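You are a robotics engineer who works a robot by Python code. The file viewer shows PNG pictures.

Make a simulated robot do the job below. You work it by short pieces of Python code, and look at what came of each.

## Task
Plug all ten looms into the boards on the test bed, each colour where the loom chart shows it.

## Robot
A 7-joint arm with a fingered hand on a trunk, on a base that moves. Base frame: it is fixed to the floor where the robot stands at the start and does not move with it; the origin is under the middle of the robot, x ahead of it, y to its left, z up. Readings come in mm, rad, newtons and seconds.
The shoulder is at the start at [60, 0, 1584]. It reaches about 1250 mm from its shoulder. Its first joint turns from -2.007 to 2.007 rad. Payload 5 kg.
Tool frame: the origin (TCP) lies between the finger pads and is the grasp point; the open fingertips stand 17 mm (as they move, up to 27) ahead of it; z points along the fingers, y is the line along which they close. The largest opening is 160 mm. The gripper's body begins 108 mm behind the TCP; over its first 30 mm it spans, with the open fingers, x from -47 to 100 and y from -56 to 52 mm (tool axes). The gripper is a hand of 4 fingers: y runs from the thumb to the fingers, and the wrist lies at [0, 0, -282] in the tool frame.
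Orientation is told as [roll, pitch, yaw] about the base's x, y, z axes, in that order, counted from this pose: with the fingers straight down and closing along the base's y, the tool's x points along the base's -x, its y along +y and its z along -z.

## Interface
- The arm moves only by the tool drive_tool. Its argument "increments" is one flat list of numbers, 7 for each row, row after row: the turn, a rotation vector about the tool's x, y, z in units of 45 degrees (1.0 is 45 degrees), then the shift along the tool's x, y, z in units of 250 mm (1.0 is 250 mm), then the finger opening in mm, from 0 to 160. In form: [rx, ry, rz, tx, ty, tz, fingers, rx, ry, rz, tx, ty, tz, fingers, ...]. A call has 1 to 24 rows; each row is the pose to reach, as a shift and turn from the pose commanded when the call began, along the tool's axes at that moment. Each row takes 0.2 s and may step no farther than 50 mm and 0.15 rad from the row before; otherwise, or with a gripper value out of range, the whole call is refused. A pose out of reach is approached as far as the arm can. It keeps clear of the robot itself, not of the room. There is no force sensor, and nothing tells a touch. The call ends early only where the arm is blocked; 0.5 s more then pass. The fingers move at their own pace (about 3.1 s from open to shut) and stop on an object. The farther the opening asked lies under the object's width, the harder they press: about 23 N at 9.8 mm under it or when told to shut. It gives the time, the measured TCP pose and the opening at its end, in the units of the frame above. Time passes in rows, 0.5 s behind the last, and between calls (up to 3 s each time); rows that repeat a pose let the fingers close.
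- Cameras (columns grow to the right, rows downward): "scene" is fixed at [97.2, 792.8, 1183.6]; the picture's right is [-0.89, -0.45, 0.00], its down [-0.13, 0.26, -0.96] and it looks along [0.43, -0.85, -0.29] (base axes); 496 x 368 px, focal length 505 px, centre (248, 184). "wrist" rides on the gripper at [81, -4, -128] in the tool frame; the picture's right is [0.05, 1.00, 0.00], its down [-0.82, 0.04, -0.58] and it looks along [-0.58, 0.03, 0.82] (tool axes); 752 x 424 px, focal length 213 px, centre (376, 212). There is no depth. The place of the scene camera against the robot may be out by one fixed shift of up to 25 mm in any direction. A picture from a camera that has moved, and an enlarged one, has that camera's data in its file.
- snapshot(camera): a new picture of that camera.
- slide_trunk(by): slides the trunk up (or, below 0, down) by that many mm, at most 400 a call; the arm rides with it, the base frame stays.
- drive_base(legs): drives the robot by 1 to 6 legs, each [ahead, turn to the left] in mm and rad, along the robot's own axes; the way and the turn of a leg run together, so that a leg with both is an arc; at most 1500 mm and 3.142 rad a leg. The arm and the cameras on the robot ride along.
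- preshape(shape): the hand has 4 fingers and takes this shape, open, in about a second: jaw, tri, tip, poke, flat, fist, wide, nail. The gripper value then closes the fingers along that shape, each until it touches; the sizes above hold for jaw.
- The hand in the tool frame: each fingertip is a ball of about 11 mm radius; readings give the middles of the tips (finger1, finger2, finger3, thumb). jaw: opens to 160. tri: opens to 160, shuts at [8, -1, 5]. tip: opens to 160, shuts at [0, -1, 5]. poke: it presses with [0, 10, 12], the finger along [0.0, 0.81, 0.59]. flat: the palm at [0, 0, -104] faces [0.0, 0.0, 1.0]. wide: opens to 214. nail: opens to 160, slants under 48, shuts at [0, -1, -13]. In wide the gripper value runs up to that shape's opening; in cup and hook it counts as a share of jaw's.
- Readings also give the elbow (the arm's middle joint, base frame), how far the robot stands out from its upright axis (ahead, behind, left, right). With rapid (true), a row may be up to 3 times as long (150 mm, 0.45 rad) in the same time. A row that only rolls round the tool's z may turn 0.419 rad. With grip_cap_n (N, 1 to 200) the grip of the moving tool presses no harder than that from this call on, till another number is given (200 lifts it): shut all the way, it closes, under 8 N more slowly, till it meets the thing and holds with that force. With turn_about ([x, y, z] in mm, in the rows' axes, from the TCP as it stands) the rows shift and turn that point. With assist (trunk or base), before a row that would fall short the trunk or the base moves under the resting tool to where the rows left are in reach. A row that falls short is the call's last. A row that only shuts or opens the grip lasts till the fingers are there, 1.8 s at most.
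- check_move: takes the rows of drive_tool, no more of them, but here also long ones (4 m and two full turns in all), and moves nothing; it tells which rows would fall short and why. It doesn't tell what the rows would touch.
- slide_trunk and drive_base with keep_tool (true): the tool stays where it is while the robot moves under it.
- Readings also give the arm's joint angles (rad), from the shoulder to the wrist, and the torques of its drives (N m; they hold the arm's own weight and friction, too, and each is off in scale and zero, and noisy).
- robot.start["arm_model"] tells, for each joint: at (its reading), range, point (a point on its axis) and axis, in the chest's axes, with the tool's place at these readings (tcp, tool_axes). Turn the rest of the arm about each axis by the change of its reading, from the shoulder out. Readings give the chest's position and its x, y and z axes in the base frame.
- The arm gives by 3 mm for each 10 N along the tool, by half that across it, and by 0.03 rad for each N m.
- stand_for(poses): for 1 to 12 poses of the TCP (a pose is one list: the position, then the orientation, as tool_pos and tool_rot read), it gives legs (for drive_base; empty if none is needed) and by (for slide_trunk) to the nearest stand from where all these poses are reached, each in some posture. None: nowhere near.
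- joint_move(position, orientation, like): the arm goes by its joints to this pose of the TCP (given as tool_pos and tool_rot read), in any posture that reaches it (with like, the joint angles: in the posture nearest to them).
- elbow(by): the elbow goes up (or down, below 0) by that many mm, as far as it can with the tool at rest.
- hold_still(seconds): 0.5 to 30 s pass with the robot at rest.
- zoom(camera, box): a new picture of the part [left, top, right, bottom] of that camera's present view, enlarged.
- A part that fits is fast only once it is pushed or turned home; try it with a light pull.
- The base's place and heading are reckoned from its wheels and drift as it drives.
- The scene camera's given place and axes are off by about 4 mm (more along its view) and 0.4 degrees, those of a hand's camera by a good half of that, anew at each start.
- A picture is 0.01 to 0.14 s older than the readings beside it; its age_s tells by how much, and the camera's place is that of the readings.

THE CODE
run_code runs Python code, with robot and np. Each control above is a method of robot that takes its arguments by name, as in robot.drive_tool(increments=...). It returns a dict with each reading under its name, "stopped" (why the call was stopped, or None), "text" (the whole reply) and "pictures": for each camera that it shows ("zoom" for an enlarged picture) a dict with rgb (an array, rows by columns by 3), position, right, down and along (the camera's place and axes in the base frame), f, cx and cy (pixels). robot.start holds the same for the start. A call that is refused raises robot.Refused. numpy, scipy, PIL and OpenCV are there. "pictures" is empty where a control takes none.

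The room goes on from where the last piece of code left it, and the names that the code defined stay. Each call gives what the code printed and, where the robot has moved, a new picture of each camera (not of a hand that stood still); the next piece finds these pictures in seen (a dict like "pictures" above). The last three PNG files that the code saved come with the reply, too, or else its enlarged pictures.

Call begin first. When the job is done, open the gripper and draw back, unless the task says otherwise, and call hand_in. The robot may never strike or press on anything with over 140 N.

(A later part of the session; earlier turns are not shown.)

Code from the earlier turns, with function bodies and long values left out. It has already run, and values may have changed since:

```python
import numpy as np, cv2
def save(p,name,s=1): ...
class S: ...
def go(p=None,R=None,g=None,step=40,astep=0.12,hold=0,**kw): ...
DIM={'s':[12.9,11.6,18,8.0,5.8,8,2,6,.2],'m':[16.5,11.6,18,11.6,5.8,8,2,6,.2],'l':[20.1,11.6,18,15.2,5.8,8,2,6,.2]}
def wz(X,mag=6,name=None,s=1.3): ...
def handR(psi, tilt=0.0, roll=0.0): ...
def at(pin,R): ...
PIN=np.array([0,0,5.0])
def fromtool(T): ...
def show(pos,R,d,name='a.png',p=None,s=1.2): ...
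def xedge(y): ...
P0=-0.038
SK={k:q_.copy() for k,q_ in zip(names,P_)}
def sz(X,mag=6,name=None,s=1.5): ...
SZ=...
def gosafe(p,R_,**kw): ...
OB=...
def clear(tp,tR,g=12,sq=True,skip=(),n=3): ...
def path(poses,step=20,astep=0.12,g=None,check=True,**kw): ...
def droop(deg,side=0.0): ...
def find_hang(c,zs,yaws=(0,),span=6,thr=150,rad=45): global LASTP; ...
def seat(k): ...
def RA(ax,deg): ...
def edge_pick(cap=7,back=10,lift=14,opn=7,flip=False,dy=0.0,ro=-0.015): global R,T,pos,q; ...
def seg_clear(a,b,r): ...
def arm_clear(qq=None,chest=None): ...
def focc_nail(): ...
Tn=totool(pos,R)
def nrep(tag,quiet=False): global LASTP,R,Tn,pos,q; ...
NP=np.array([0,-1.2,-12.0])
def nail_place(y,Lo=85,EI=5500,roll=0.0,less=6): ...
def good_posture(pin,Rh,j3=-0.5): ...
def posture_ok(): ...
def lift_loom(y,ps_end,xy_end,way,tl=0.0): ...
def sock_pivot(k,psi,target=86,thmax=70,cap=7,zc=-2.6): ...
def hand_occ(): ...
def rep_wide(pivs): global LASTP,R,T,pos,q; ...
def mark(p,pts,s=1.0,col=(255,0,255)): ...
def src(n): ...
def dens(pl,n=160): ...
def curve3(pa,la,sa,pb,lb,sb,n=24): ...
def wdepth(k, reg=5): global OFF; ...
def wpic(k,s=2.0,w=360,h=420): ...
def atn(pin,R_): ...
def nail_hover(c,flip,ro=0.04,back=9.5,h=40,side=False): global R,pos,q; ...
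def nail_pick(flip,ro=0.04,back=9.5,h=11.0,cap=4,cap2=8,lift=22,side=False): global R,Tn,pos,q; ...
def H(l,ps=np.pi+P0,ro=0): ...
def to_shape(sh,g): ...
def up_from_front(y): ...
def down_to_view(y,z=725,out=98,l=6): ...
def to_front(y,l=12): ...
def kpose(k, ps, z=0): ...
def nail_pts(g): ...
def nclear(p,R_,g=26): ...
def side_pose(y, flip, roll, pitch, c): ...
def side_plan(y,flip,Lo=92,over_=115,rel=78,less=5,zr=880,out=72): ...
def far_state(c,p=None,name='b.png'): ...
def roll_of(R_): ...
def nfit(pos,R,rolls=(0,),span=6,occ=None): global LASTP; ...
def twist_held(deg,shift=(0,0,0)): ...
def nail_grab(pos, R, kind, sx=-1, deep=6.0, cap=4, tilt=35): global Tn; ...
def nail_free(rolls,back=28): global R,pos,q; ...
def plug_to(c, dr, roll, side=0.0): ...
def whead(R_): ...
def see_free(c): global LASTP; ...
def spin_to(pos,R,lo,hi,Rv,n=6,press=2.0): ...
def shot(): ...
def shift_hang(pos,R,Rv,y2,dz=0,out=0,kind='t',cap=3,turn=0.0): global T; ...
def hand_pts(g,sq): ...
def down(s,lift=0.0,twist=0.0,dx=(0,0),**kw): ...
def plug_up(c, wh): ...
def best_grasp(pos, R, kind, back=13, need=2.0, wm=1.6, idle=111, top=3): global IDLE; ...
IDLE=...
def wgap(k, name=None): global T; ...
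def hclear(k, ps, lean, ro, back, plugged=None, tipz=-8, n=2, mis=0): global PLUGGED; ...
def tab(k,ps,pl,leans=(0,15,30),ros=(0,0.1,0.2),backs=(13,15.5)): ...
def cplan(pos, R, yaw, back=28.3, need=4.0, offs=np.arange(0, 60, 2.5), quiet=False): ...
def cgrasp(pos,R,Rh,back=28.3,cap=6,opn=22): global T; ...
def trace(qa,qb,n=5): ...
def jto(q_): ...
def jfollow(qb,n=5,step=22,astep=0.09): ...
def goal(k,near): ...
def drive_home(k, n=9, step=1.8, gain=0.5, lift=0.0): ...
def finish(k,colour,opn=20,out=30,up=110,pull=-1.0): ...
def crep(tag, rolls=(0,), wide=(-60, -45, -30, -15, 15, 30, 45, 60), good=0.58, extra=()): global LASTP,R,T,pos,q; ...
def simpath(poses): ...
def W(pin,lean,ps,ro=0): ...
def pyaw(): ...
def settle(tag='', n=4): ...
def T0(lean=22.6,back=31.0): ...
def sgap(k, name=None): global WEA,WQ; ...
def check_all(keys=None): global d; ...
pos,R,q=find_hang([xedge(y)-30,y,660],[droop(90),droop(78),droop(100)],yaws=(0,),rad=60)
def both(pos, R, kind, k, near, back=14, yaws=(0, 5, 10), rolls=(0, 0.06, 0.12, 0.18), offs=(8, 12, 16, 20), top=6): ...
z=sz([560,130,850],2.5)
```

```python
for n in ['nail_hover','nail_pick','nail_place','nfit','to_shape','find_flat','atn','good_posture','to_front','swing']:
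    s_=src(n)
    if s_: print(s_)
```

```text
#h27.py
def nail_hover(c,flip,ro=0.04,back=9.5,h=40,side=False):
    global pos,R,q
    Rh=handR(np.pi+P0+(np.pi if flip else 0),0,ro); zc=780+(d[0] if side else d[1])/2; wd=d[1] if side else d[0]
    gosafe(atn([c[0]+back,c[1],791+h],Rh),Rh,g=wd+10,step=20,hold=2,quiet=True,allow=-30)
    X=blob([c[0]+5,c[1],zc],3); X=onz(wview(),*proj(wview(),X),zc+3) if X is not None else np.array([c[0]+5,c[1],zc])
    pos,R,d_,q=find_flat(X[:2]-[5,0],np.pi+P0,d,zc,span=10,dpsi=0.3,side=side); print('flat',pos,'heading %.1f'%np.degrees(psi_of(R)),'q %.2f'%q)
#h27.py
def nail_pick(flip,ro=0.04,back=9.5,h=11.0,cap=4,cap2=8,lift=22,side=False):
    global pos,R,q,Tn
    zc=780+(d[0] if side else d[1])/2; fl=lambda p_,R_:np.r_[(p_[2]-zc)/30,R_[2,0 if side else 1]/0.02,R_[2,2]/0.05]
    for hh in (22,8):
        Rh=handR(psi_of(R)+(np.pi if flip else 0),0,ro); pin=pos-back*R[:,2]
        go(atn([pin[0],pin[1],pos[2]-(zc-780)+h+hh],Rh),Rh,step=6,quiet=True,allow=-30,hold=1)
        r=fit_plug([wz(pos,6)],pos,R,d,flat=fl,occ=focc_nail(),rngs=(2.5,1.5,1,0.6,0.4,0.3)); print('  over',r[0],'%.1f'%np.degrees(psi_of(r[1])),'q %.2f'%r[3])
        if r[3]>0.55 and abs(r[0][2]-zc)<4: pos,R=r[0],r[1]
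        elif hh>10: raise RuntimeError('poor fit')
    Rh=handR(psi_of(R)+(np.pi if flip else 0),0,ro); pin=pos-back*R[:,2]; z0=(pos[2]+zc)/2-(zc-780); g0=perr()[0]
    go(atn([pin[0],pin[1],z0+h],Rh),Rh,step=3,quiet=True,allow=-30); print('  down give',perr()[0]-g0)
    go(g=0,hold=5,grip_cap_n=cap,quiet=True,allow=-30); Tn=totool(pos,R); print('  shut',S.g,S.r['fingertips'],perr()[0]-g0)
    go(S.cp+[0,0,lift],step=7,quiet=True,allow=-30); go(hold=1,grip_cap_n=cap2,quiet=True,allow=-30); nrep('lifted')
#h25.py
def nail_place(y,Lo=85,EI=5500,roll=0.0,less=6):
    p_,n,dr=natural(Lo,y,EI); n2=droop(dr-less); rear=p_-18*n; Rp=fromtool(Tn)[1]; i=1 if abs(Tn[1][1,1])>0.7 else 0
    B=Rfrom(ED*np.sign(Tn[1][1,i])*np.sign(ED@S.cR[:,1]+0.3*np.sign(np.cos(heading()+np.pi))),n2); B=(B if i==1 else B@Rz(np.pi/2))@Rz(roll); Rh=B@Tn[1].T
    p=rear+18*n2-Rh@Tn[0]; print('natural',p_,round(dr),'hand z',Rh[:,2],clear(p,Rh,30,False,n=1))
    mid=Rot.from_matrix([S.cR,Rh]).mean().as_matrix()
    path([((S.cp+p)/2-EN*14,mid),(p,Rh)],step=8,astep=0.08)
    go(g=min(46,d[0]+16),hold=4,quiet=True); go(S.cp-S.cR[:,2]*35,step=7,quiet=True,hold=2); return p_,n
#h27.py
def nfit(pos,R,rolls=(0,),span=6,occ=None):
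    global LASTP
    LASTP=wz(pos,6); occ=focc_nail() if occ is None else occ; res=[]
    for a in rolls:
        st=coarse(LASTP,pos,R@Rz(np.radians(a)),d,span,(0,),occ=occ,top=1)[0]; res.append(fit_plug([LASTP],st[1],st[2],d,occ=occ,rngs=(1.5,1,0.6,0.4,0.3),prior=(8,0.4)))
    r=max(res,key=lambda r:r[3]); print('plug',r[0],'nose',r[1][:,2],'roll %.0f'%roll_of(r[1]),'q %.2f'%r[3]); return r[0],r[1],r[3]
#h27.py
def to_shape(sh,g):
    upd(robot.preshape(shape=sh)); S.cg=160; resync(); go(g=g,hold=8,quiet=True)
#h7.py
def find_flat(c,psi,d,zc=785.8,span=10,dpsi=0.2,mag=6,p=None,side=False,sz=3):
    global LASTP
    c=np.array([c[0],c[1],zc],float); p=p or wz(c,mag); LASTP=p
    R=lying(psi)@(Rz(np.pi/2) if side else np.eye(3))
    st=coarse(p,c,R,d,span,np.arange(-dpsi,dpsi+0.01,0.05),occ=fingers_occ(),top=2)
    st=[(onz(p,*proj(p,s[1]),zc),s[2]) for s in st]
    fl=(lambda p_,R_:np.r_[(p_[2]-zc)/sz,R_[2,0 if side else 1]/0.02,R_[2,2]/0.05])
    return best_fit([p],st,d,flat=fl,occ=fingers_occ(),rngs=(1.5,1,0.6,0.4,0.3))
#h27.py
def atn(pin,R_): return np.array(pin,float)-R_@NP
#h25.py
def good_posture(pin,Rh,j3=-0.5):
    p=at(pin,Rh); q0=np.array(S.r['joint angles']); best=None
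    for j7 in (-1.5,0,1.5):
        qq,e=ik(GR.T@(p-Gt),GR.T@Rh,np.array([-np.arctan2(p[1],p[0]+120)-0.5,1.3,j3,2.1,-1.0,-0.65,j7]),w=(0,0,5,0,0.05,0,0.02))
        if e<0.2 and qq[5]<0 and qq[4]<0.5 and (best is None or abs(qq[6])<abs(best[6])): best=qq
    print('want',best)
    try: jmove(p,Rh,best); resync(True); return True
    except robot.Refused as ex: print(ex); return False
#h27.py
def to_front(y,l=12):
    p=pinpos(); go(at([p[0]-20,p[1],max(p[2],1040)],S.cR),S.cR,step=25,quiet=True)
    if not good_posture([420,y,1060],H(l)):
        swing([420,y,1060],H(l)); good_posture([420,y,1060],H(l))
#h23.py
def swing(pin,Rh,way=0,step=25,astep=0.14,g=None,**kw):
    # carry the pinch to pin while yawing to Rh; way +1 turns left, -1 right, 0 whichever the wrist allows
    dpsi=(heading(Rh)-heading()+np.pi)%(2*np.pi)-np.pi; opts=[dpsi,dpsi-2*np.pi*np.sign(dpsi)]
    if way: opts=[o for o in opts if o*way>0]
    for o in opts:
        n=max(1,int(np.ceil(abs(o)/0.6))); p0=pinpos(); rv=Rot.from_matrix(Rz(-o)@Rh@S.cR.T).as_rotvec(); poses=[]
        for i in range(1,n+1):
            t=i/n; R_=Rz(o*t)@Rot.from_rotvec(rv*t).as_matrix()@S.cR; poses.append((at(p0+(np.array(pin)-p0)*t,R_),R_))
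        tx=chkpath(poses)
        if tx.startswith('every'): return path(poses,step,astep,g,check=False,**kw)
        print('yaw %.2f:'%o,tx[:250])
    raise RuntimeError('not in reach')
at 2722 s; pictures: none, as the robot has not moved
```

```python
for n in ['find_hang','plan_grasp','grasp','refit','droop','hang_shape','orient_search','fk','jmove','handR','at','chkpath']:
    s_=src(n)
    if s_: print(s_)
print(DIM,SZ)
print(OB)
```

```text
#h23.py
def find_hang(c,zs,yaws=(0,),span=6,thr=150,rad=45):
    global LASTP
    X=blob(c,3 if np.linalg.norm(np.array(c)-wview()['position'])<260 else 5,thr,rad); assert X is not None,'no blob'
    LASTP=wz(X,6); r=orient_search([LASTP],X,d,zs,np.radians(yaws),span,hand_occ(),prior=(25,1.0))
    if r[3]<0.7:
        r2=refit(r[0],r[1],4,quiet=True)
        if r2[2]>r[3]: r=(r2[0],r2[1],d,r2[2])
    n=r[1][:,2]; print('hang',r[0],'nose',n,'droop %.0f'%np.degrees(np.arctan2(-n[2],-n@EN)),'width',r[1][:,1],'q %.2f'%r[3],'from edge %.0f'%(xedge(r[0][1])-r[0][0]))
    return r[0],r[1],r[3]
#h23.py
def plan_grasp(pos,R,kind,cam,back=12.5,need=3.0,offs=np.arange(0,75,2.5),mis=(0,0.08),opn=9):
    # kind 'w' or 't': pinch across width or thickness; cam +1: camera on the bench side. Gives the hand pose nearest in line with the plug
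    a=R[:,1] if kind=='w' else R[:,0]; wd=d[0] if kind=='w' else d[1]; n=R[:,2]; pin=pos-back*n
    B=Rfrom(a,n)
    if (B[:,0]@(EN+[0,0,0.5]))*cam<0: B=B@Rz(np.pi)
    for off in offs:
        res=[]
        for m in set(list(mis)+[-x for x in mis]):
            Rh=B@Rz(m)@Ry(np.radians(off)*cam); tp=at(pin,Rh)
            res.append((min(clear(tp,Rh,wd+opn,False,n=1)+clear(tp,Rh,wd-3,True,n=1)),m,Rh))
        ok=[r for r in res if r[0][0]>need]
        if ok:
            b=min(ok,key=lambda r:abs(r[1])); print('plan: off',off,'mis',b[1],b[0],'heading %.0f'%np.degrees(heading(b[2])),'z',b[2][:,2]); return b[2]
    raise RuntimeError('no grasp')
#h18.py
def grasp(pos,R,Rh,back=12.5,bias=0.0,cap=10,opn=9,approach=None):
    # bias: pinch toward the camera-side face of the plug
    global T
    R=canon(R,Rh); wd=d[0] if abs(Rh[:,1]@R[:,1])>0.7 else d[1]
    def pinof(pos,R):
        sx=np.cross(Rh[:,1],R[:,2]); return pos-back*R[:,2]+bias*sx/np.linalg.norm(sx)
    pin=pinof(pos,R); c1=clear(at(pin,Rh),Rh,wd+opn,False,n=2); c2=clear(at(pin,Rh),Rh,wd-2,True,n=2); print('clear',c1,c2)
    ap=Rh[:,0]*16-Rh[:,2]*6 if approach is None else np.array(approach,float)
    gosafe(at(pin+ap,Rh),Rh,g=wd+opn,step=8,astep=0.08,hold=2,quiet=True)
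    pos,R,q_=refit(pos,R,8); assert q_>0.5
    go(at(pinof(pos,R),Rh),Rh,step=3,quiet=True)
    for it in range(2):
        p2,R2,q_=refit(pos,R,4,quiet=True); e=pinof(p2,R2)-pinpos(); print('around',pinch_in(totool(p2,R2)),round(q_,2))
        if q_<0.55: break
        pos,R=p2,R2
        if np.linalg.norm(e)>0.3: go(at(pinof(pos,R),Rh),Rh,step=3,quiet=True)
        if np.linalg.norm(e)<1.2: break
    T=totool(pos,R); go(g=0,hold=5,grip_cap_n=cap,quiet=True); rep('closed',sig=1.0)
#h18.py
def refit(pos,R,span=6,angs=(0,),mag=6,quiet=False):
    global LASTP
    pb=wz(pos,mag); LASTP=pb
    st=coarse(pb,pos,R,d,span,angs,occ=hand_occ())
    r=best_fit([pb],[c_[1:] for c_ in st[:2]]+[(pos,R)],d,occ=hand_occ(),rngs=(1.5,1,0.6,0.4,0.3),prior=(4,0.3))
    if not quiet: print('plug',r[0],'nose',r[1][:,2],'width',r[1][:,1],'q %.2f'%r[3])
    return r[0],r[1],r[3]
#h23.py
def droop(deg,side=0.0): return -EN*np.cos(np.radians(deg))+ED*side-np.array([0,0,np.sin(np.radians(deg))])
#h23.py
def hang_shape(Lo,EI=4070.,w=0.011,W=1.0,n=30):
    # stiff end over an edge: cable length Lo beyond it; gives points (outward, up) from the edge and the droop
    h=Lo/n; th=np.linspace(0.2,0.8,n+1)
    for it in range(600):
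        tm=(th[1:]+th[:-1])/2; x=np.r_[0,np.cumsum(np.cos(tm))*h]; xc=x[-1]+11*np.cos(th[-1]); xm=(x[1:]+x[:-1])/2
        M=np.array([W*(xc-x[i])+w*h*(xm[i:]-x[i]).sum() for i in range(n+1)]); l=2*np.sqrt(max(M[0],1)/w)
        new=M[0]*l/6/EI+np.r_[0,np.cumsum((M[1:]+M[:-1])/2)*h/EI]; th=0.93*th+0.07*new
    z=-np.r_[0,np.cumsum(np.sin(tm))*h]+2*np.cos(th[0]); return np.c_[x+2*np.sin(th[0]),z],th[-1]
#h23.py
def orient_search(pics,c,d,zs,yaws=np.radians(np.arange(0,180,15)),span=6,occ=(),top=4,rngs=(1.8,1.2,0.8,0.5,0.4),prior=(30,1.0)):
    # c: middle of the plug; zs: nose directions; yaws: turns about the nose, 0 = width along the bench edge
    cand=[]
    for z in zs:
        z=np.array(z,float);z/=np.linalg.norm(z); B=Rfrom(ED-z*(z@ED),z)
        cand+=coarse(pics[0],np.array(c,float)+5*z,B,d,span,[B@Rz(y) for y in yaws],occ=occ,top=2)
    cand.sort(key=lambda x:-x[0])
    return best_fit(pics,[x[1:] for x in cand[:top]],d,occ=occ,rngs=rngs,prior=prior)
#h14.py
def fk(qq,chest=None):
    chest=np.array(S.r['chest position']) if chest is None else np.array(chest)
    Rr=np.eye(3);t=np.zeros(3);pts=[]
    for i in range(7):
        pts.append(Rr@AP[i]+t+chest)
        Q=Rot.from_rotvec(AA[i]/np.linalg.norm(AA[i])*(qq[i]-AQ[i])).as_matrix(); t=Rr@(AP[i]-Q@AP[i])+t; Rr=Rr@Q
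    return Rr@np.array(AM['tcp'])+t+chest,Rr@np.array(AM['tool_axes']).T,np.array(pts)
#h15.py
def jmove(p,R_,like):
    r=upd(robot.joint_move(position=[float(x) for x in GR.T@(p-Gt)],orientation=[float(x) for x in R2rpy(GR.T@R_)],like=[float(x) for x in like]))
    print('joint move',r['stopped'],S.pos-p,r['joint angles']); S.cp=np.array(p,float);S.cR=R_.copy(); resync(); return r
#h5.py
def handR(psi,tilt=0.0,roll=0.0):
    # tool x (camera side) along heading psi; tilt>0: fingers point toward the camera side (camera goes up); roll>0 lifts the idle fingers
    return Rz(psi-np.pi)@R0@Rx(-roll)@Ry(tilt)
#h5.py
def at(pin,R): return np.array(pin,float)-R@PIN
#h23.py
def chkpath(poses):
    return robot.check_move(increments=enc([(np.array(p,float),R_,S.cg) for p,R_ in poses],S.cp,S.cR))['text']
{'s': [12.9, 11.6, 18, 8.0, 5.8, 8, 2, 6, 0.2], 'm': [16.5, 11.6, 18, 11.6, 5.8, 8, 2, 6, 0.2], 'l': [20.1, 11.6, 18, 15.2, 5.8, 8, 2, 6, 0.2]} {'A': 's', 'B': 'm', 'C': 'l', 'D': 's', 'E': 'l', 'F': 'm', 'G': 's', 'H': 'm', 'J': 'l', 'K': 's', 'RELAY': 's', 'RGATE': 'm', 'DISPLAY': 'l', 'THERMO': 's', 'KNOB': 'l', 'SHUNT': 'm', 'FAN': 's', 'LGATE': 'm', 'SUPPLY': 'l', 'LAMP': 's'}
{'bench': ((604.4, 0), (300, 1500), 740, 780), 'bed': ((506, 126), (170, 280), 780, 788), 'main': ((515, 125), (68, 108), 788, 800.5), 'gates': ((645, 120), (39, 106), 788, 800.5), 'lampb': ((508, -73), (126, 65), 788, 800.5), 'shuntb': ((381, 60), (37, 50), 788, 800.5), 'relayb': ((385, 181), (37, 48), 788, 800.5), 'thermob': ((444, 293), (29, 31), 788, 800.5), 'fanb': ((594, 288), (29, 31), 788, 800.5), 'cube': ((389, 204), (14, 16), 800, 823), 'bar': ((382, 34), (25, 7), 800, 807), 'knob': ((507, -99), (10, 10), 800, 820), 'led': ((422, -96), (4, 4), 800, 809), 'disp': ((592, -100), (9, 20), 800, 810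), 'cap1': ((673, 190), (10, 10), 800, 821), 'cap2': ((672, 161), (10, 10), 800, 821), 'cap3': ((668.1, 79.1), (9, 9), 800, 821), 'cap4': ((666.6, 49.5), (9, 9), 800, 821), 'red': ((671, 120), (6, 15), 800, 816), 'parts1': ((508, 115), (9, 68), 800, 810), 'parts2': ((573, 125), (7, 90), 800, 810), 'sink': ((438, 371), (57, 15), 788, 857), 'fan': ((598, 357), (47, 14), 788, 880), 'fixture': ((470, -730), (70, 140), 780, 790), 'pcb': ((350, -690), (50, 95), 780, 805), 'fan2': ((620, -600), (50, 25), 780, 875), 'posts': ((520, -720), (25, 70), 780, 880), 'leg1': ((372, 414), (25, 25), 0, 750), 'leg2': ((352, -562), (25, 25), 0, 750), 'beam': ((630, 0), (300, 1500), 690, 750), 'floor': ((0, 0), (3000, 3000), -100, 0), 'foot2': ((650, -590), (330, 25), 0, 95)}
at 2722 s; pictures: none, as the robot has not moved
```

```python
s_=open('/workdir/runs/start0/h28.py').read(); i=s_.find('def hclear'); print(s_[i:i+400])
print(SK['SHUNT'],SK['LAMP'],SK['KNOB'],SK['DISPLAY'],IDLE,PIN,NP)
for kk in ('J','SUPPLY'):
    for ps in (0,90,180,270):
        for back in (14,28.3):
            best=[]
            for lean in (0,10,20,30):
                for ro in (0,0.1,0.2):
                    c=hclear(kk,ps,lean,ro,back); best.append((c[0][0],lean,ro,c))
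            best.sort(key=lambda r:-r[0]); print(kk,ps,back,best[0][1:],'|',best[1][:3],best[2][:3])
```

```text
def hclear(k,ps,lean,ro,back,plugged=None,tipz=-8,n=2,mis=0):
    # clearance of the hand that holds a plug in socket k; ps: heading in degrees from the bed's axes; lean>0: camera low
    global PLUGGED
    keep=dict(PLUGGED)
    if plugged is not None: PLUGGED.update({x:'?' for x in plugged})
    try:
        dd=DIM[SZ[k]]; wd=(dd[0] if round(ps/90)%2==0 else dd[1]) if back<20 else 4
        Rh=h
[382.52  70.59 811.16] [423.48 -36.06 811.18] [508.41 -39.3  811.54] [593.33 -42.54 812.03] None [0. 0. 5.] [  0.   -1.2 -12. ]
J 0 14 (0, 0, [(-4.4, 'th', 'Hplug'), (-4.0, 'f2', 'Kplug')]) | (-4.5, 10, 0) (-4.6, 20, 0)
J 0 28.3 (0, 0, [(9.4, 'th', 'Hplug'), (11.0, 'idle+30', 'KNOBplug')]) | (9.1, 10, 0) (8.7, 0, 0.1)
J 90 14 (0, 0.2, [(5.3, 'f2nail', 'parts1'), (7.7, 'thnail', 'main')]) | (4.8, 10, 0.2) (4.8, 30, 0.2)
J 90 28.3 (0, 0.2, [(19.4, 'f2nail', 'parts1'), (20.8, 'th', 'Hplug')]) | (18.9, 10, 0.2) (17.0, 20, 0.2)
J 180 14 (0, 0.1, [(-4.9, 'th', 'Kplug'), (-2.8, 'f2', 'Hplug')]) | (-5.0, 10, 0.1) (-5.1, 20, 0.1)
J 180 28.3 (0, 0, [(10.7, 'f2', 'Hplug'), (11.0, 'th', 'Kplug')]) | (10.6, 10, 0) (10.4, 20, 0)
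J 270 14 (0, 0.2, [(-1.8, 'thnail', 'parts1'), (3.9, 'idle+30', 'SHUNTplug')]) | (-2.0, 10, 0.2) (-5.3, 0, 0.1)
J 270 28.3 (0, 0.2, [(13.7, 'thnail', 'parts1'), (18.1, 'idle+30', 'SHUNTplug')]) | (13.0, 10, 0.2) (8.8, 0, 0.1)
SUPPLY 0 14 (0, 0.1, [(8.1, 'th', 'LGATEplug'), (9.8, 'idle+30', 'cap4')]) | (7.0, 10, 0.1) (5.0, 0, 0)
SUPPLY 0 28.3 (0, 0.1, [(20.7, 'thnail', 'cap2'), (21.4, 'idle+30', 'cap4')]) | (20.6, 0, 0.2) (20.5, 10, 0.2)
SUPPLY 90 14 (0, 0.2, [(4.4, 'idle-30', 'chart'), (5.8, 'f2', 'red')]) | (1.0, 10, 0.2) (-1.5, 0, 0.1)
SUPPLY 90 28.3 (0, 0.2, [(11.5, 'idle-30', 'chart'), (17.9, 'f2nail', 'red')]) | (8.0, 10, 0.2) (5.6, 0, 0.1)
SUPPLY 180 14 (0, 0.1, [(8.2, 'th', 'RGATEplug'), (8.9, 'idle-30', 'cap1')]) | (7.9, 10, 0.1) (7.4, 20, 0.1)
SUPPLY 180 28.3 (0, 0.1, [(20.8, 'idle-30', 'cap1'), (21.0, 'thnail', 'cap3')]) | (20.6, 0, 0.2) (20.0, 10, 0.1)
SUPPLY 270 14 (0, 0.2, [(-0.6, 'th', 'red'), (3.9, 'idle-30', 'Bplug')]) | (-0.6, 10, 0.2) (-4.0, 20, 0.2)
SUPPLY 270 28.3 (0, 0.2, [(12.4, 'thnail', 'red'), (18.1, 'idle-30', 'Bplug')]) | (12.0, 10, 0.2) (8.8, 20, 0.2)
at 2722 s; pictures: none, as the robot has not moved
```

```python
go(at([560,150,1080],S.cR),S.cR,step=25,quiet=True)
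k='J'; d=np.array(DIM['l'],float)
ok=good_posture([450,-100,1090],H(5)); print(ok,S.r['joint angles'])
```

```text
want [-0.24  0.62 -0.5   2.1  -2.47 -0.49  0.83]
joint move None [-0.55 -0.9  -0.2 ] [-0.291, 0.63, -0.532, 2.1, -2.443, -0.501, 0.815]
resync [-0.55 -0.9  -0.2 ] [-2.86  3.43 -1.48]
True [-0.291, 0.63, -0.532, 2.1, -2.443, -0.501, 0.815]
at 2730 s; pictures: scene, wrist
```

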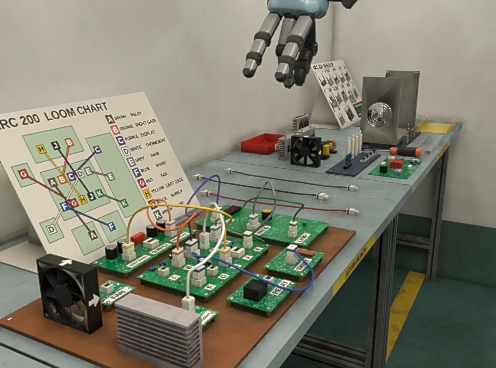

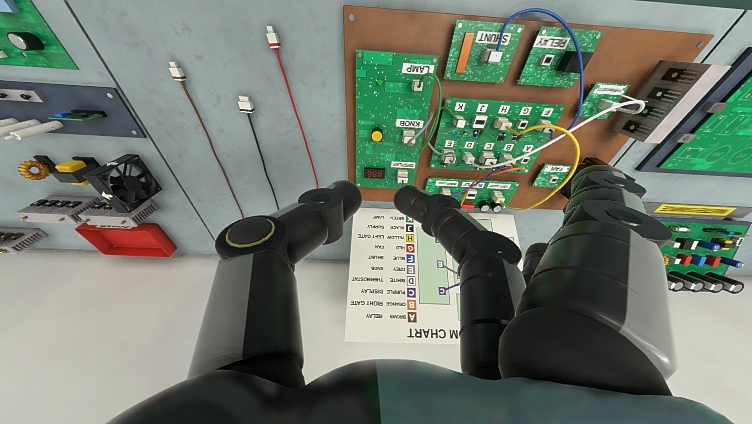

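```python
gosafe(at([520,50,1040],H(5)),H(5),step=25,quiet=True,hold=1)
pA=wz([480,60,850],2.6,'a.png',1.5); pS=sz([480,60,860],3.2,'b.png',2)
```

```text
at 2732 s; pictures: scene, wrist, a.png, b.png
```

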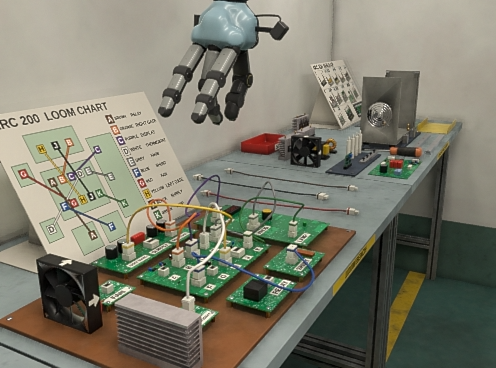

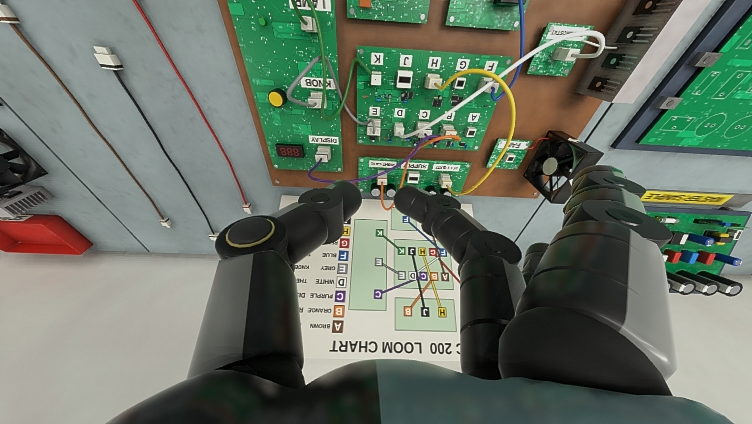

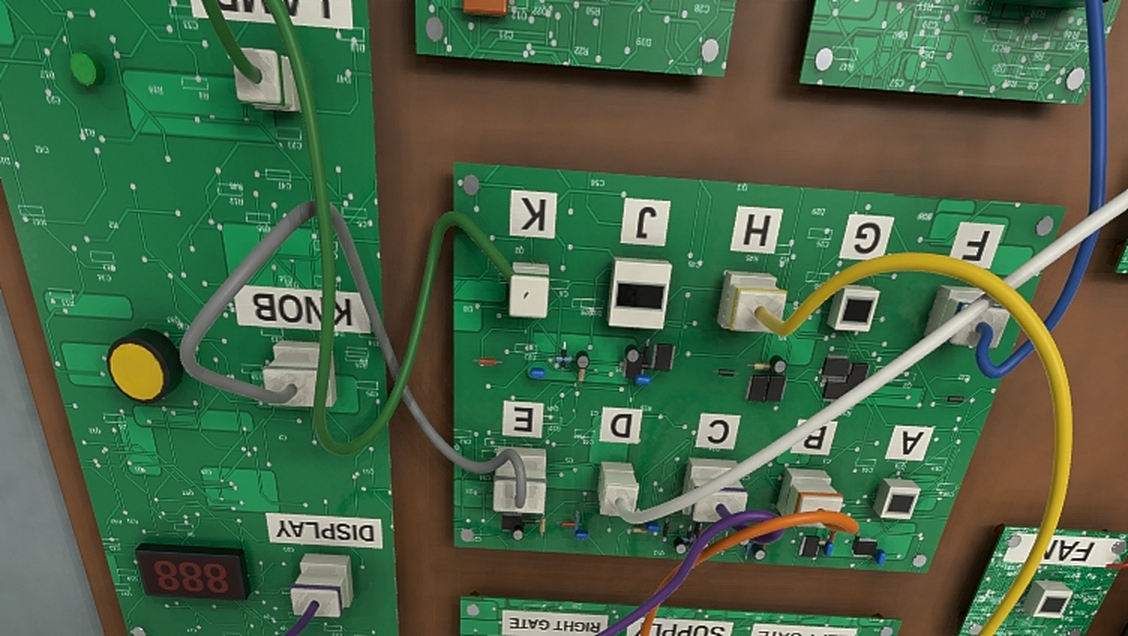

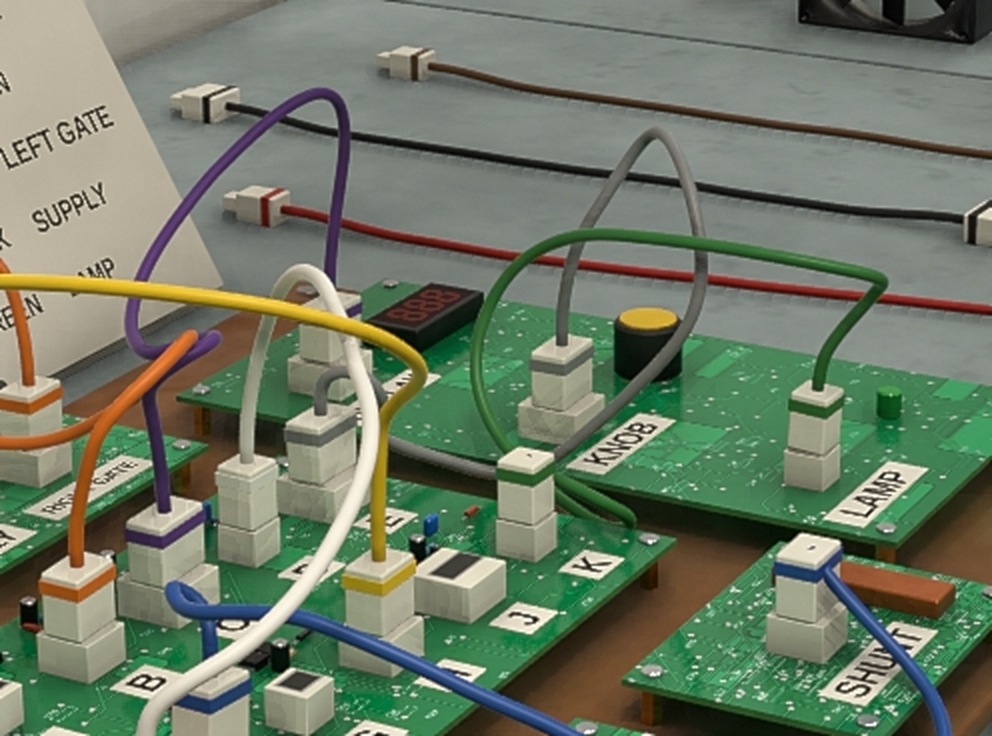

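```python
gA=[(512,272),(490,248),(470,225),(450,215),(437,235),(425,300),(410,360),(390,410),(365,440),(340,450),(322,430),(322,370),(325,280),(322,200),(310,110),(295,40),(278,0)]
gS=[(555,478),(590,495),(620,510),(632,522),(610,520),(570,500),(520,455),(490,420),(477,370),(483,310),(510,265),(550,243),(610,235),(700,245),(790,262),(850,272)]
CG=curve3(pA,gA,1.5,pS,gS,2,n=14); print(CG.round(0))
wA=[(622,505),(632,518),(660,513),(720,485),(800,435),(900,365),(1000,290),(1128,195)]
wS=[(247,460),(250,380),(265,310),(295,272),(325,280),(350,330),(370,420),(360,500),(320,580),(250,645),(180,680)]
CW=curve3(pA,wA,1.5,pS,wS,2,n=10); print(CW.round(0))
yA=[(762,312),(782,330),(800,318),(840,280),(910,260),(980,275),(1040,330),(1063,420),(1055,510),(1020,590),(985,634)]
yS=[(378,558),(380,480),(388,420),(415,385),(415,360),(380,335),(310,312),(220,298),(110,288),(0,282)]
CY=curve3(pA,yA,1.5,pS,yS,2,n=10); print(CY.round(0))
```

```text
length 266 gap mean 0.4 max 3.5
[[470.  41. 821.]
 [460.  28. 810.]
 [465.  15. 799.]
 [484.  10. 802.]
 [501.   4. 810.]
 [517.  -4. 820.]
 [524. -14. 836.]
 [520. -20. 855.]
 [505. -20. 868.]
 [487. -15. 875.]
 [467. -11. 879.]
 [447.  -9. 879.]
 [426. -10. 878.]
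 [407. -15. 875.]]
length 269 gap mean 2.3 max 25.4
[[546.  86. 832.]
 [541.  89. 862.]
 [528. 100. 885.]
 [510. 117. 902.]
 [490. 138. 910.]
 [470. 160. 911.]
 [452. 183. 906.]
 [442. 203. 891.]
 [445. 219. 866.]
 [456. 238. 846.]]
length 208 gap mean 0.5 max 8.0
[[480. 129. 832.]
 [480. 127. 854.]
 [472. 133. 874.]
 [459. 144. 890.]
 [457. 160. 905.]
 [467. 178. 916.]
 [485. 191. 921.]
 [506. 199. 923.]
 [529. 202. 922.]
 [550. 195. 920.]]
at 2732 s; pictures: none, as the robot has not moved
```

```python
path([(at([480,-150,1060],H(0)),H(0)),(at([470,-343,960],H(0)),H(0))],step=25)
to_shape('nail',d[0]+10)
nail_hover([464,-343],False,0.04); show(pos,R,d); print(S.r['joint angles'])
```

```text
flat [ 455.72 -342.82  784.22] heading 175.2 q 0.93
[0.255, 1.223, -0.344, 1.58, -2.34, -0.518, 0.464]
at 2743 s; pictures: scene, wrist, a.png
```

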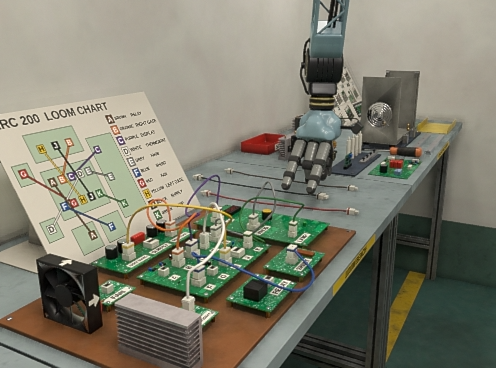

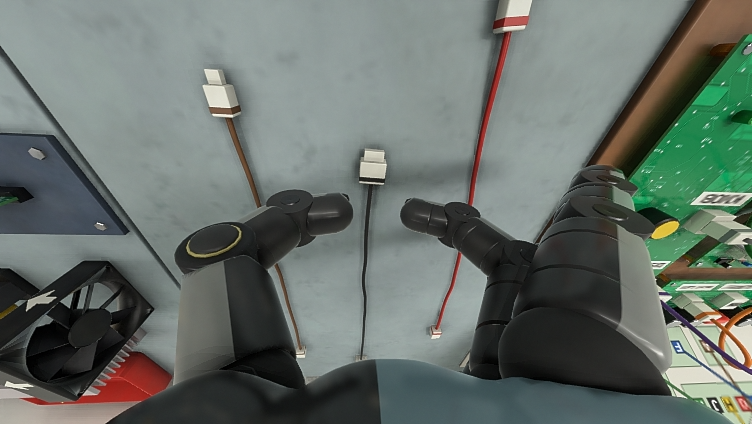

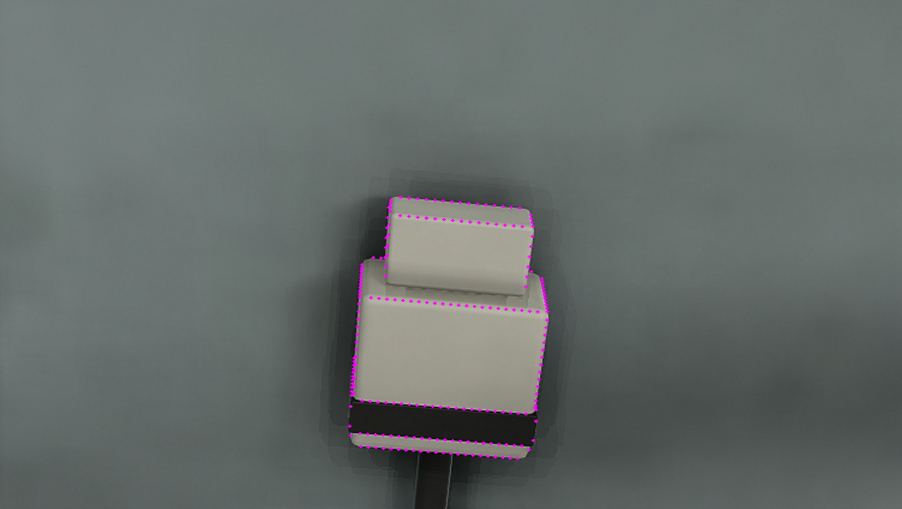

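```python
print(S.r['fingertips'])
print(src('nclear')); print(src('nail_pts')); print(src('nrep')); print(src('natural'))
```

```text
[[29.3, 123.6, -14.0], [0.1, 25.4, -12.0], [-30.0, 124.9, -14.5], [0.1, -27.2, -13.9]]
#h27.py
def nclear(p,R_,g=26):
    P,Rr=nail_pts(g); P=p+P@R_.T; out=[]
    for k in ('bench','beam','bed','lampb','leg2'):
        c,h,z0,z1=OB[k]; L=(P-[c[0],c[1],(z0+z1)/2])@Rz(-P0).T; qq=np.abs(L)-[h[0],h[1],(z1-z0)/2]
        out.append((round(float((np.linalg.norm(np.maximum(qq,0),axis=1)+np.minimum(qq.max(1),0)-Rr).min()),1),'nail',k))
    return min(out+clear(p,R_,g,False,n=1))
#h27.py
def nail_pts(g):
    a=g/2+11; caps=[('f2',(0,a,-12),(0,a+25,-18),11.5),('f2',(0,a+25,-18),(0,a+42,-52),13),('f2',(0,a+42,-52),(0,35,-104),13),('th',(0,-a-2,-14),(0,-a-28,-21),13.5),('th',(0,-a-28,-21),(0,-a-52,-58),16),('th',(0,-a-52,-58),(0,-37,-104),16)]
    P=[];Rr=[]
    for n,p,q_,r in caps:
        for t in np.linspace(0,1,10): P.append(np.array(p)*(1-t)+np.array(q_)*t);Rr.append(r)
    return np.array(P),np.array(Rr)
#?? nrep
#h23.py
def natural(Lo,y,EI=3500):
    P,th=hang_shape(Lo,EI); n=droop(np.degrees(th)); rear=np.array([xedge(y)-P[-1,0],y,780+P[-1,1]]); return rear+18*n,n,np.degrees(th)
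at 2743 s; pictures: none, as the robot has not moved
```

```python
nail_pick(False,0.05,h=12); show(*fromtool(Tn),d)
```

```text
over [ 455.   -343.3   784.71] 175.1 q 0.97
  over [ 455.51 -342.27  786.03] 175.2 q 0.97
  down give [-0.66  0.84 -0.31]
  shut 15.1 [[30.3, 106.0, -2.5], [0.4, 17.3, -12.3], [-30.0, 108.4, -1.9], [0.2, -21.7, -13.7]] [-1.17 -0.35  0.49]
lifted g 14.8 pin [ 6.9   0.25 -9.14] piv -1 q 0.93
at 2751 s; pictures: scene, wrist, a.png
```

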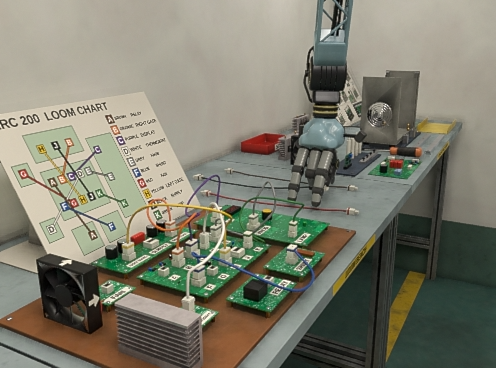

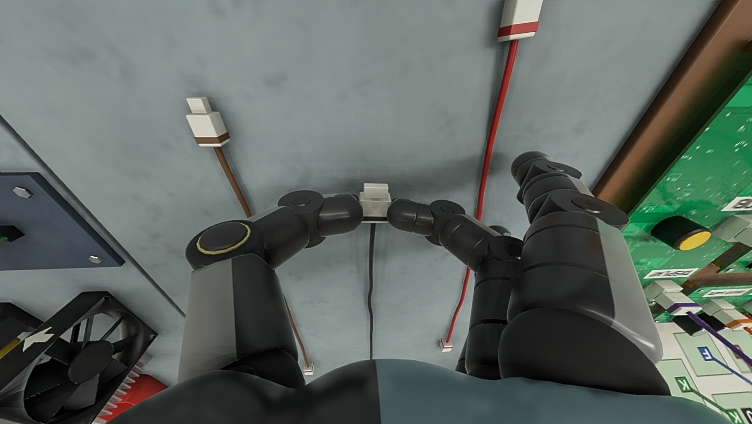

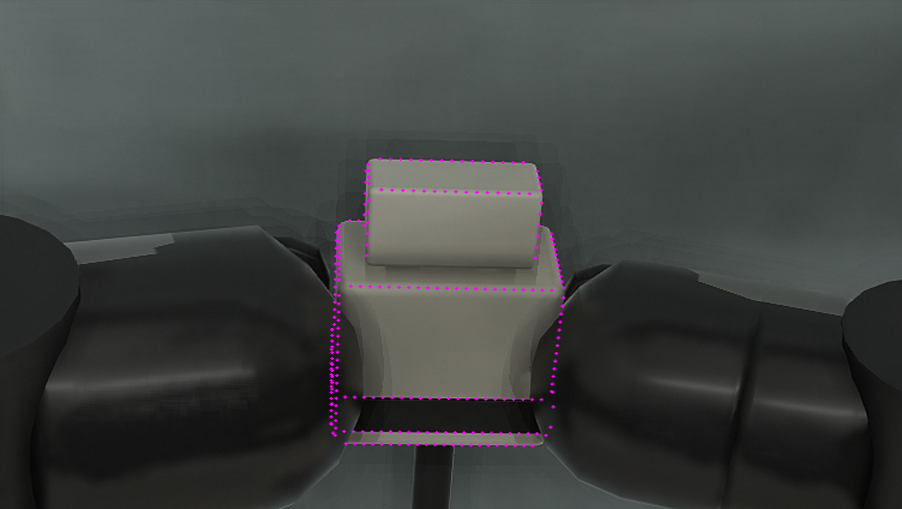

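```python
y=-350
Rh=handR(np.pi+P0,0,0.05)
path([(atn([400,-345,820],Rh),Rh),(atn([xedge(y)-62,y,815],Rh),Rh)],step=12,astep=0.05,allow=-30); nrep('dragged')
p_,n_=nail_place(y,Lo=95)
pos,R,q=nfit(*fromtool(Tn),span=8) if False else find_hang(p_-9*n_,[n_,droop(60),droop(85)])
show(pos,R,d); print(S.r['joint angles'])
```

```text
dragged g 14.2 pin [ 7.2   0.28 -9.14] piv -1 q 0.96
natural [ 228.6  -349.72  689.47] 66 hand z [ 0.87  0.02 -0.49] [(48.9, 'idle-30', 'bench')]
hang [ 228.05 -350.38  687.59] nose [-0.46  0.02 -0.89] droop 63 width [ 0.64  0.7  -0.32] q 0.84 from edge 63
[0.892, 1.689, -0.312, 1.906, -0.939, -1.576, -1.73]
at 2766 s; pictures: scene, wrist, a.png
```

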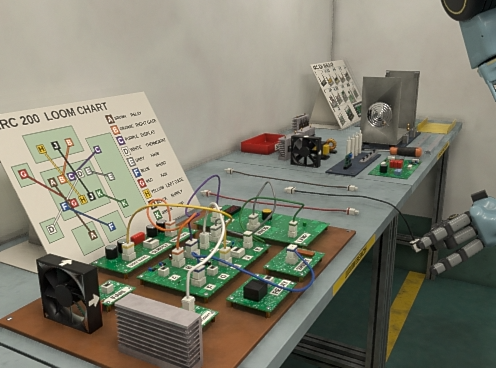

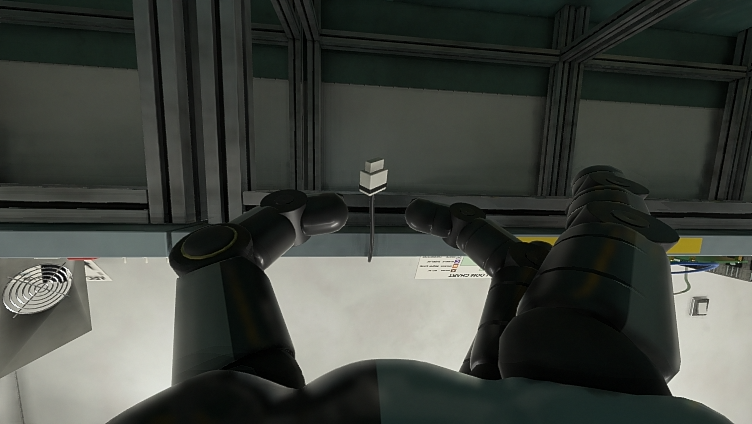

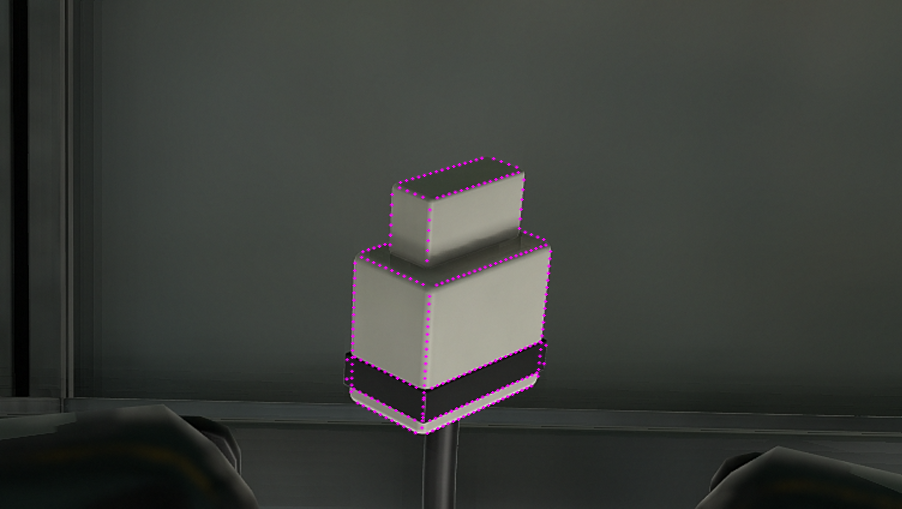

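```python
xe=xedge(y)
path([W([xe-130,y,760],30,178),W([xe-150,y,850],14,178)],allow=-10)
to_shape('tip',24)
path([W([xe-125,y,780],8,178),W([xe-98,y,725],6,178)],step=15); go(hold=2,quiet=True)
pos,R,q=nfit(pos,R,rolls=(0,-25,25),span=7,occ=hand_occ()); show(pos,R,d); print(R[:,1],S.r['joint angles'])
```

```text
plug [ 227.76 -351.23  687.41] nose [-0.46  0.03 -0.89] roll 44 q 0.87
[ 0.64  0.7  -0.32] [0.447, 1.349, -0.389, 2.056, -0.937, -0.552, -1.21]
at 2777 s; pictures: scene, wrist, a.png
```

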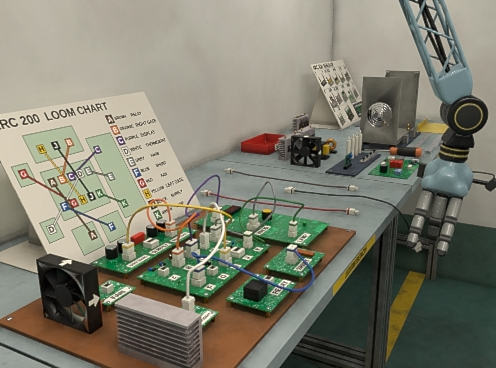

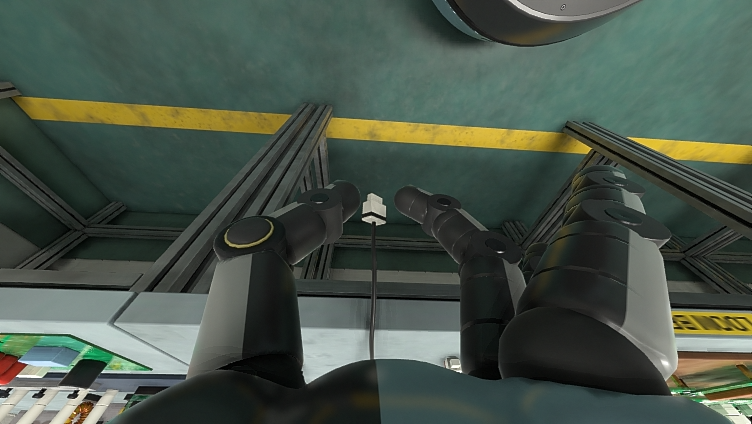

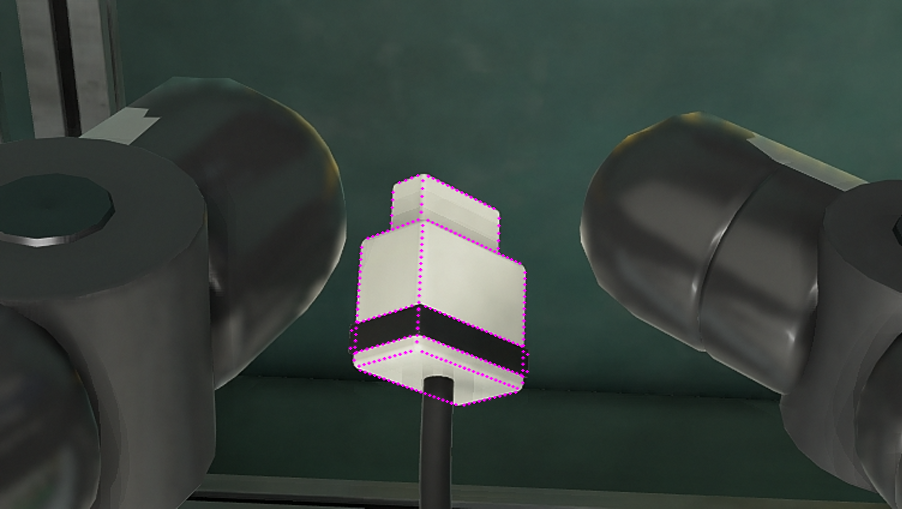

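```python
def densify(C,n=60):
    C=np.array(C,float); s=np.r_[0,np.cumsum(np.linalg.norm(np.diff(C,axis=0),axis=1))]; ss=np.linspace(0,s[-1],n); return np.stack([np.interp(ss,s,C[:,i]) for i in range(3)],1)
CAB={'green':densify(np.r_[CG,[[400,-35,870],[420,-38,850],[423,-36,830]]]),'white':densify(np.r_[CW[:7],[[423,244,888],[440,290,860],[446,293,830]]]),
 'yellow':densify(np.r_[CY,[[600,186,912],[630,182,890],[642,181,830]]]),
 'purple':densify([[549,124,830],[545,125,860],[527,122,876],[560,95,868],[585,50,890],[590,0,920],[593,-40,910],[593,-42,830]]),
 'orange':densify([[550,164,830],[545,160,860],[530,125,880],[570,108,855],[620,105,848],[650,95,870],[645,70,888],[637,61,860],[637,61,830]]),
 'grey':densify([[546,44,830],[540,42,845],[530,25,830],[500,0,810],[470,-20,850],[465,-40,900],[480,-70,925],[505,-55,890],[508,-39,830]])}
def soft(p,Rh,g=2,sq=True,skip=()):
    P,Rr,N=hand_pts(g,sq); P=p+P@Rh.T; out=[]
    for kk,C in CAB.items():
        if kk in skip: continue
        D=np.linalg.norm(P[:,None]-C[None],axis=-1).min(1)-Rr-2; i=D.argmin(); out.append((int(D[i]),N[i],kk))
    return sorted(out)[:3]
for ps in range(0,360,15):
    res=[]
    for lean in (0,15):
        for ro in (0,0.15):
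            Rh=handR(np.radians(ps)+P0,-np.radians(lean),ro); p=at(SK['J']+[0,0,28.3],Rh)
            c=clear(p,Rh,1,True,skip=('J',),n=1)[0]; s1=soft(p,Rh); s2=soft(p,Rh,14,False)
            res.append((min(c[0],10)+min(s1[0][0],10)+min(s2[0][0],10)*0.5,lean,ro,c,s1[:2],s2[:1]))
    b=max(res,key=lambda r:r[0]); print(ps,*b[1:])
```

```text
0 15 0.15 (8.1, 'th', 'Hplug') [(-7, 'th', 'white'), (-3, 'th', 'yellow')] [(-7, 'th', 'yellow')]
15 0 0 (9.8, 'th', 'Hplug') [(-7, 'idle-30', 'grey'), (-5, 'th', 'yellow')] [(-10, 'th', 'yellow')]
30 0 0 (8.5, 'idle+30', 'Eplug') [(-2, 'th', 'yellow'), (2, 'idle-30', 'grey')] [(-5, 'idle-30', 'green')]
45 0 0.15 (12.1, 'th', 'Hplug') [(2, 'idle-30', 'green'), (6, 'th', 'yellow')] [(3, 'idle+30', 'purple')]
60 0 0 (14.0, 'idle-30', 'Eplug') [(-1, 'idle+30', 'purple'), (8, 'idle-30', 'grey')] [(-11, 'idle+30', 'purple')]
75 0 0.15 (14.7, 'idle-30', 'Eplug') [(-8, 'idle+30', 'purple'), (5, 'idle+30', 'orange')] [(6, 'idle-30', 'purple')]
90 15 0.15 (15.4, 'idle+30', 'Cplug') [(-7, 'idle+30', 'orange'), (-3, 'f2', 'white')] [(-5, 'f2', 'white')]
105 0 0.15 (14.5, 'idle+30', 'Cplug') [(-6, 'idle-30', 'purple'), (0, 'idle+30', 'orange')] [(-2, 'f2', 'white')]
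120 0 0.15 (12.6, 'idle+30', 'Bplug') [(-11, 'idle+30', 'orange'), (-6, 'idle-30', 'purple')] [(-8, 'f2', 'white')]
135 0 0.15 (13.8, 'th', 'Kplug') [(-7, 'f2', 'white'), (-3, 'idle-30', 'orange')] [(-11, 'f2', 'white')]
150 15 0.15 (11.8, 'th', 'Kplug') [(-6, 'idle+30', 'white'), (-4, 'idle+30', 'yellow')] [(-11, 'idle+30', 'white')]
165 0 0.15 (10.1, 'th', 'Kplug') [(-2, 'idle+30', 'white'), (-2, 'idle+30', 'yellow')] [(-9, 'idle+30', 'white')]
180 15 0.15 (9.6, 'th', 'Kplug') [(-6, 'idle-30', 'white'), (0, 'f2', 'yellow')] [(-4, 'f2', 'yellow')]
195 0 0.15 (10.1, 'th', 'Kplug') [(-5, 'idle-30', 'white'), (2, 'f2', 'yellow')] [(-2, 'f2', 'yellow')]
210 15 0.15 (10.6, 'th', 'Kplug') [(-6, 'idle-30', 'yellow'), (0, 'idle-30', 'white')] [(-7, 'idle-30', 'white')]
225 15 0 (14.3, 'th', 'Kplug') [(0, 'idle-30', 'yellow'), (15, 'idle-30', 'white')] [(9, 'idle-30', 'yellow')]
240 15 0 (16.1, 'thnail', 'parts1') [(17, 'idle-30', 'yellow'), (28, 'th', 'white')] [(22, 'f2', 'yellow')]
255 15 0.15 (7.6, 'idle+30', 'SHUNTplug') [(17, 'cam', 'grey'), (17, 'th', 'white')] [(15, 'th', 'white')]
270 15 0.15 (5.8, 'idle+30', 'SHUNTplug') [(6, 'th', 'white'), (18, 'th', 'purple')] [(3, 'th', 'white')]
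285 15 0 (12.4, 'idle-30', 'SHUNTplug') [(0, 'th', 'white'), (16, 'th', 'purple')] [(-4, 'th', 'white')]
300 0 0.15 (13.4, 'idle-30', 'SHUNTplug') [(-7, 'th', 'white'), (-4, 'th', 'purple')] [(-8, 'th', 'purple')]
315 0 0.15 (12.1, 'th', 'Hplug') [(-5, 'th', 'orange'), (-4, 'th', 'white')] [(-9, 'idle+30', 'green')]
330 0 0.15 (9.8, 'th', 'Hplug') [(-6, 'th', 'white'), (1, 'idle+30', 'green')] [(-3, 'th', 'white')]
345 15 0.15 (8.7, 'th', 'Hplug') [(-7, 'idle+30', 'grey'), (-3, 'th', 'white')] [(-2, 'idle+30', 'green')]
at 2777 s; pictures: none, as the robot has not moved
```

```python
print(robot.start['arm_model']['range'] if 'range' in robot.start['arm_model'] else [j['range'] for j in robot.start['arm_model']['joints']])
Rc=cplan(pos,R,46,need=6)
l0=12
LIFT=[W([212,y,770],5,178),W([240,y,900],8,178),W([400,y+25,1130],12,178)]
CL=LIFT+[W([370,-330,1160],l0,210),W([330,-250,1160],l0,250),W([300,-150,1160],l0,290),W([300,-30,1160],l0,330),W([310,40,1130],l0,370),W([325,60,1050],l0,400),W([325,60,940],l0,403),W([479,87,930],l0,403),W([479,87,840],l0,403)]
print('left'); simpath(CL)
CR=LIFT+[W([370,-330,1160],l0,170),W([330,-250,1160],l0,150),W([300,-150,1160],l0,125),W([300,-30,1160],l0,95),W([310,40,1130],l0,65),W([325,60,1050],l0,45),W([325,60,940],l0,43),W([479,87,930],l0,43),W([479,87,840],l0,43)]
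print('right'); simpath(CR)
```

```text
[[-1.95477, 1.95477], [-0.31416, 2.70526], [-2.56563, 2.56563], [0.03491, 2.56563], [-2.86234, 2.86234], [-2.00713, 2.00713], [-3.00197, 3.00197]]
plan: yaw 46 off 27.5 (8.5, 'idle-30', 'bench') heading 180 z [-0.    0.03 -1.  ]
left
   [ 212. -350.  770.] [ 0.46  1.24 -0.39  2.09 -1.07 -0.48 -1.09] 
   [ 240. -350.  900.] [ 0.46  0.95 -0.4   2.22 -1.34 -0.42 -0.89] 
   [ 400. -325. 1130.] [ 0.22  0.56 -0.47  2.07 -2.35 -0.52  0.3 ] 
   [ 370. -330. 1160.] [ 0.3   0.51 -0.46  2.05 -2.44 -0.68 -0.23] 
   [ 330. -250. 1160.] [ 0.25  0.45 -0.43  2.15 -2.56 -0.74 -0.78] 
   [ 300. -150. 1160.] [ 0.09  0.38 -0.39  2.25 -2.71 -0.74 -1.18] 
   [ 300.  -30. 1160.] [-0.18  0.36 -0.35  2.28 -2.85 -0.74 -1.45] 
   [ 310.   40. 1130.] [-0.53  0.46 -0.49  2.25 -2.85 -0.71 -1.94] 
   [ 325.   60. 1050.] [-0.57  0.64 -0.43  2.24 -2.84 -0.52 -2.37] 
   [325.  60. 940.] [-0.53  0.87 -0.36  2.19 -2.61 -0.35 -2.59] 
   [479.  87. 930.] [-0.5   1.   -0.39  1.79 -2.74 -0.62 -2.44] 
   [479.  87. 840.] [-0.49  1.16 -0.37  1.71 -2.65 -0.55 -2.49] 
right
   [ 212. -350.  770.] [ 0.46  1.24 -0.39  2.09 -1.07 -0.48 -1.09] 
   [ 240. -350.  900.] [ 0.46  0.95 -0.4   2.22 -1.34 -0.42 -0.89] 
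   [ 400. -325. 1130.] [ 0.22  0.56 -0.47  2.07 -2.35 -0.52  0.3 ] 
   [ 370. -330. 1160.] [ 0.22  0.48 -0.5   2.13 -2.45 -0.51  0.49] 
   [ 330. -250. 1160.] [ 0.04  0.36 -0.52  2.32 -2.59 -0.34  1.06] 
   [ 300. -150. 1160.] [-0.42  0.32 -0.74  2.46 -2.85 -0.3   1.97] 
   [ 300.  -30. 1160.] [-0.92  0.42 -0.95  2.42 -2.85 -0.47  2.79] 
   [ 310.   40. 1130.] [-1.17  0.76 -1.17  2.32 -2.36 -0.76  2.99] 
   [ 325.   60. 1050.] [-1.23  1.38 -1.38  2.24 -1.82 -1.27  2.99] 
   [325.  60. 940.] [-1.22  1.6  -1.26  2.2  -1.57 -1.31  2.99] SHORT 0.8
   [479.  87. 930.] [-1.03  1.61 -1.3   1.91 -1.57 -1.33  2.99] SHORT 18.6
   [479.  87. 840.] [-0.93  1.53 -1.03  1.85 -1.57 -1.04  2.99] SHORT 16.2
at 2777 s; pictures: none, as the robot has not moved
```

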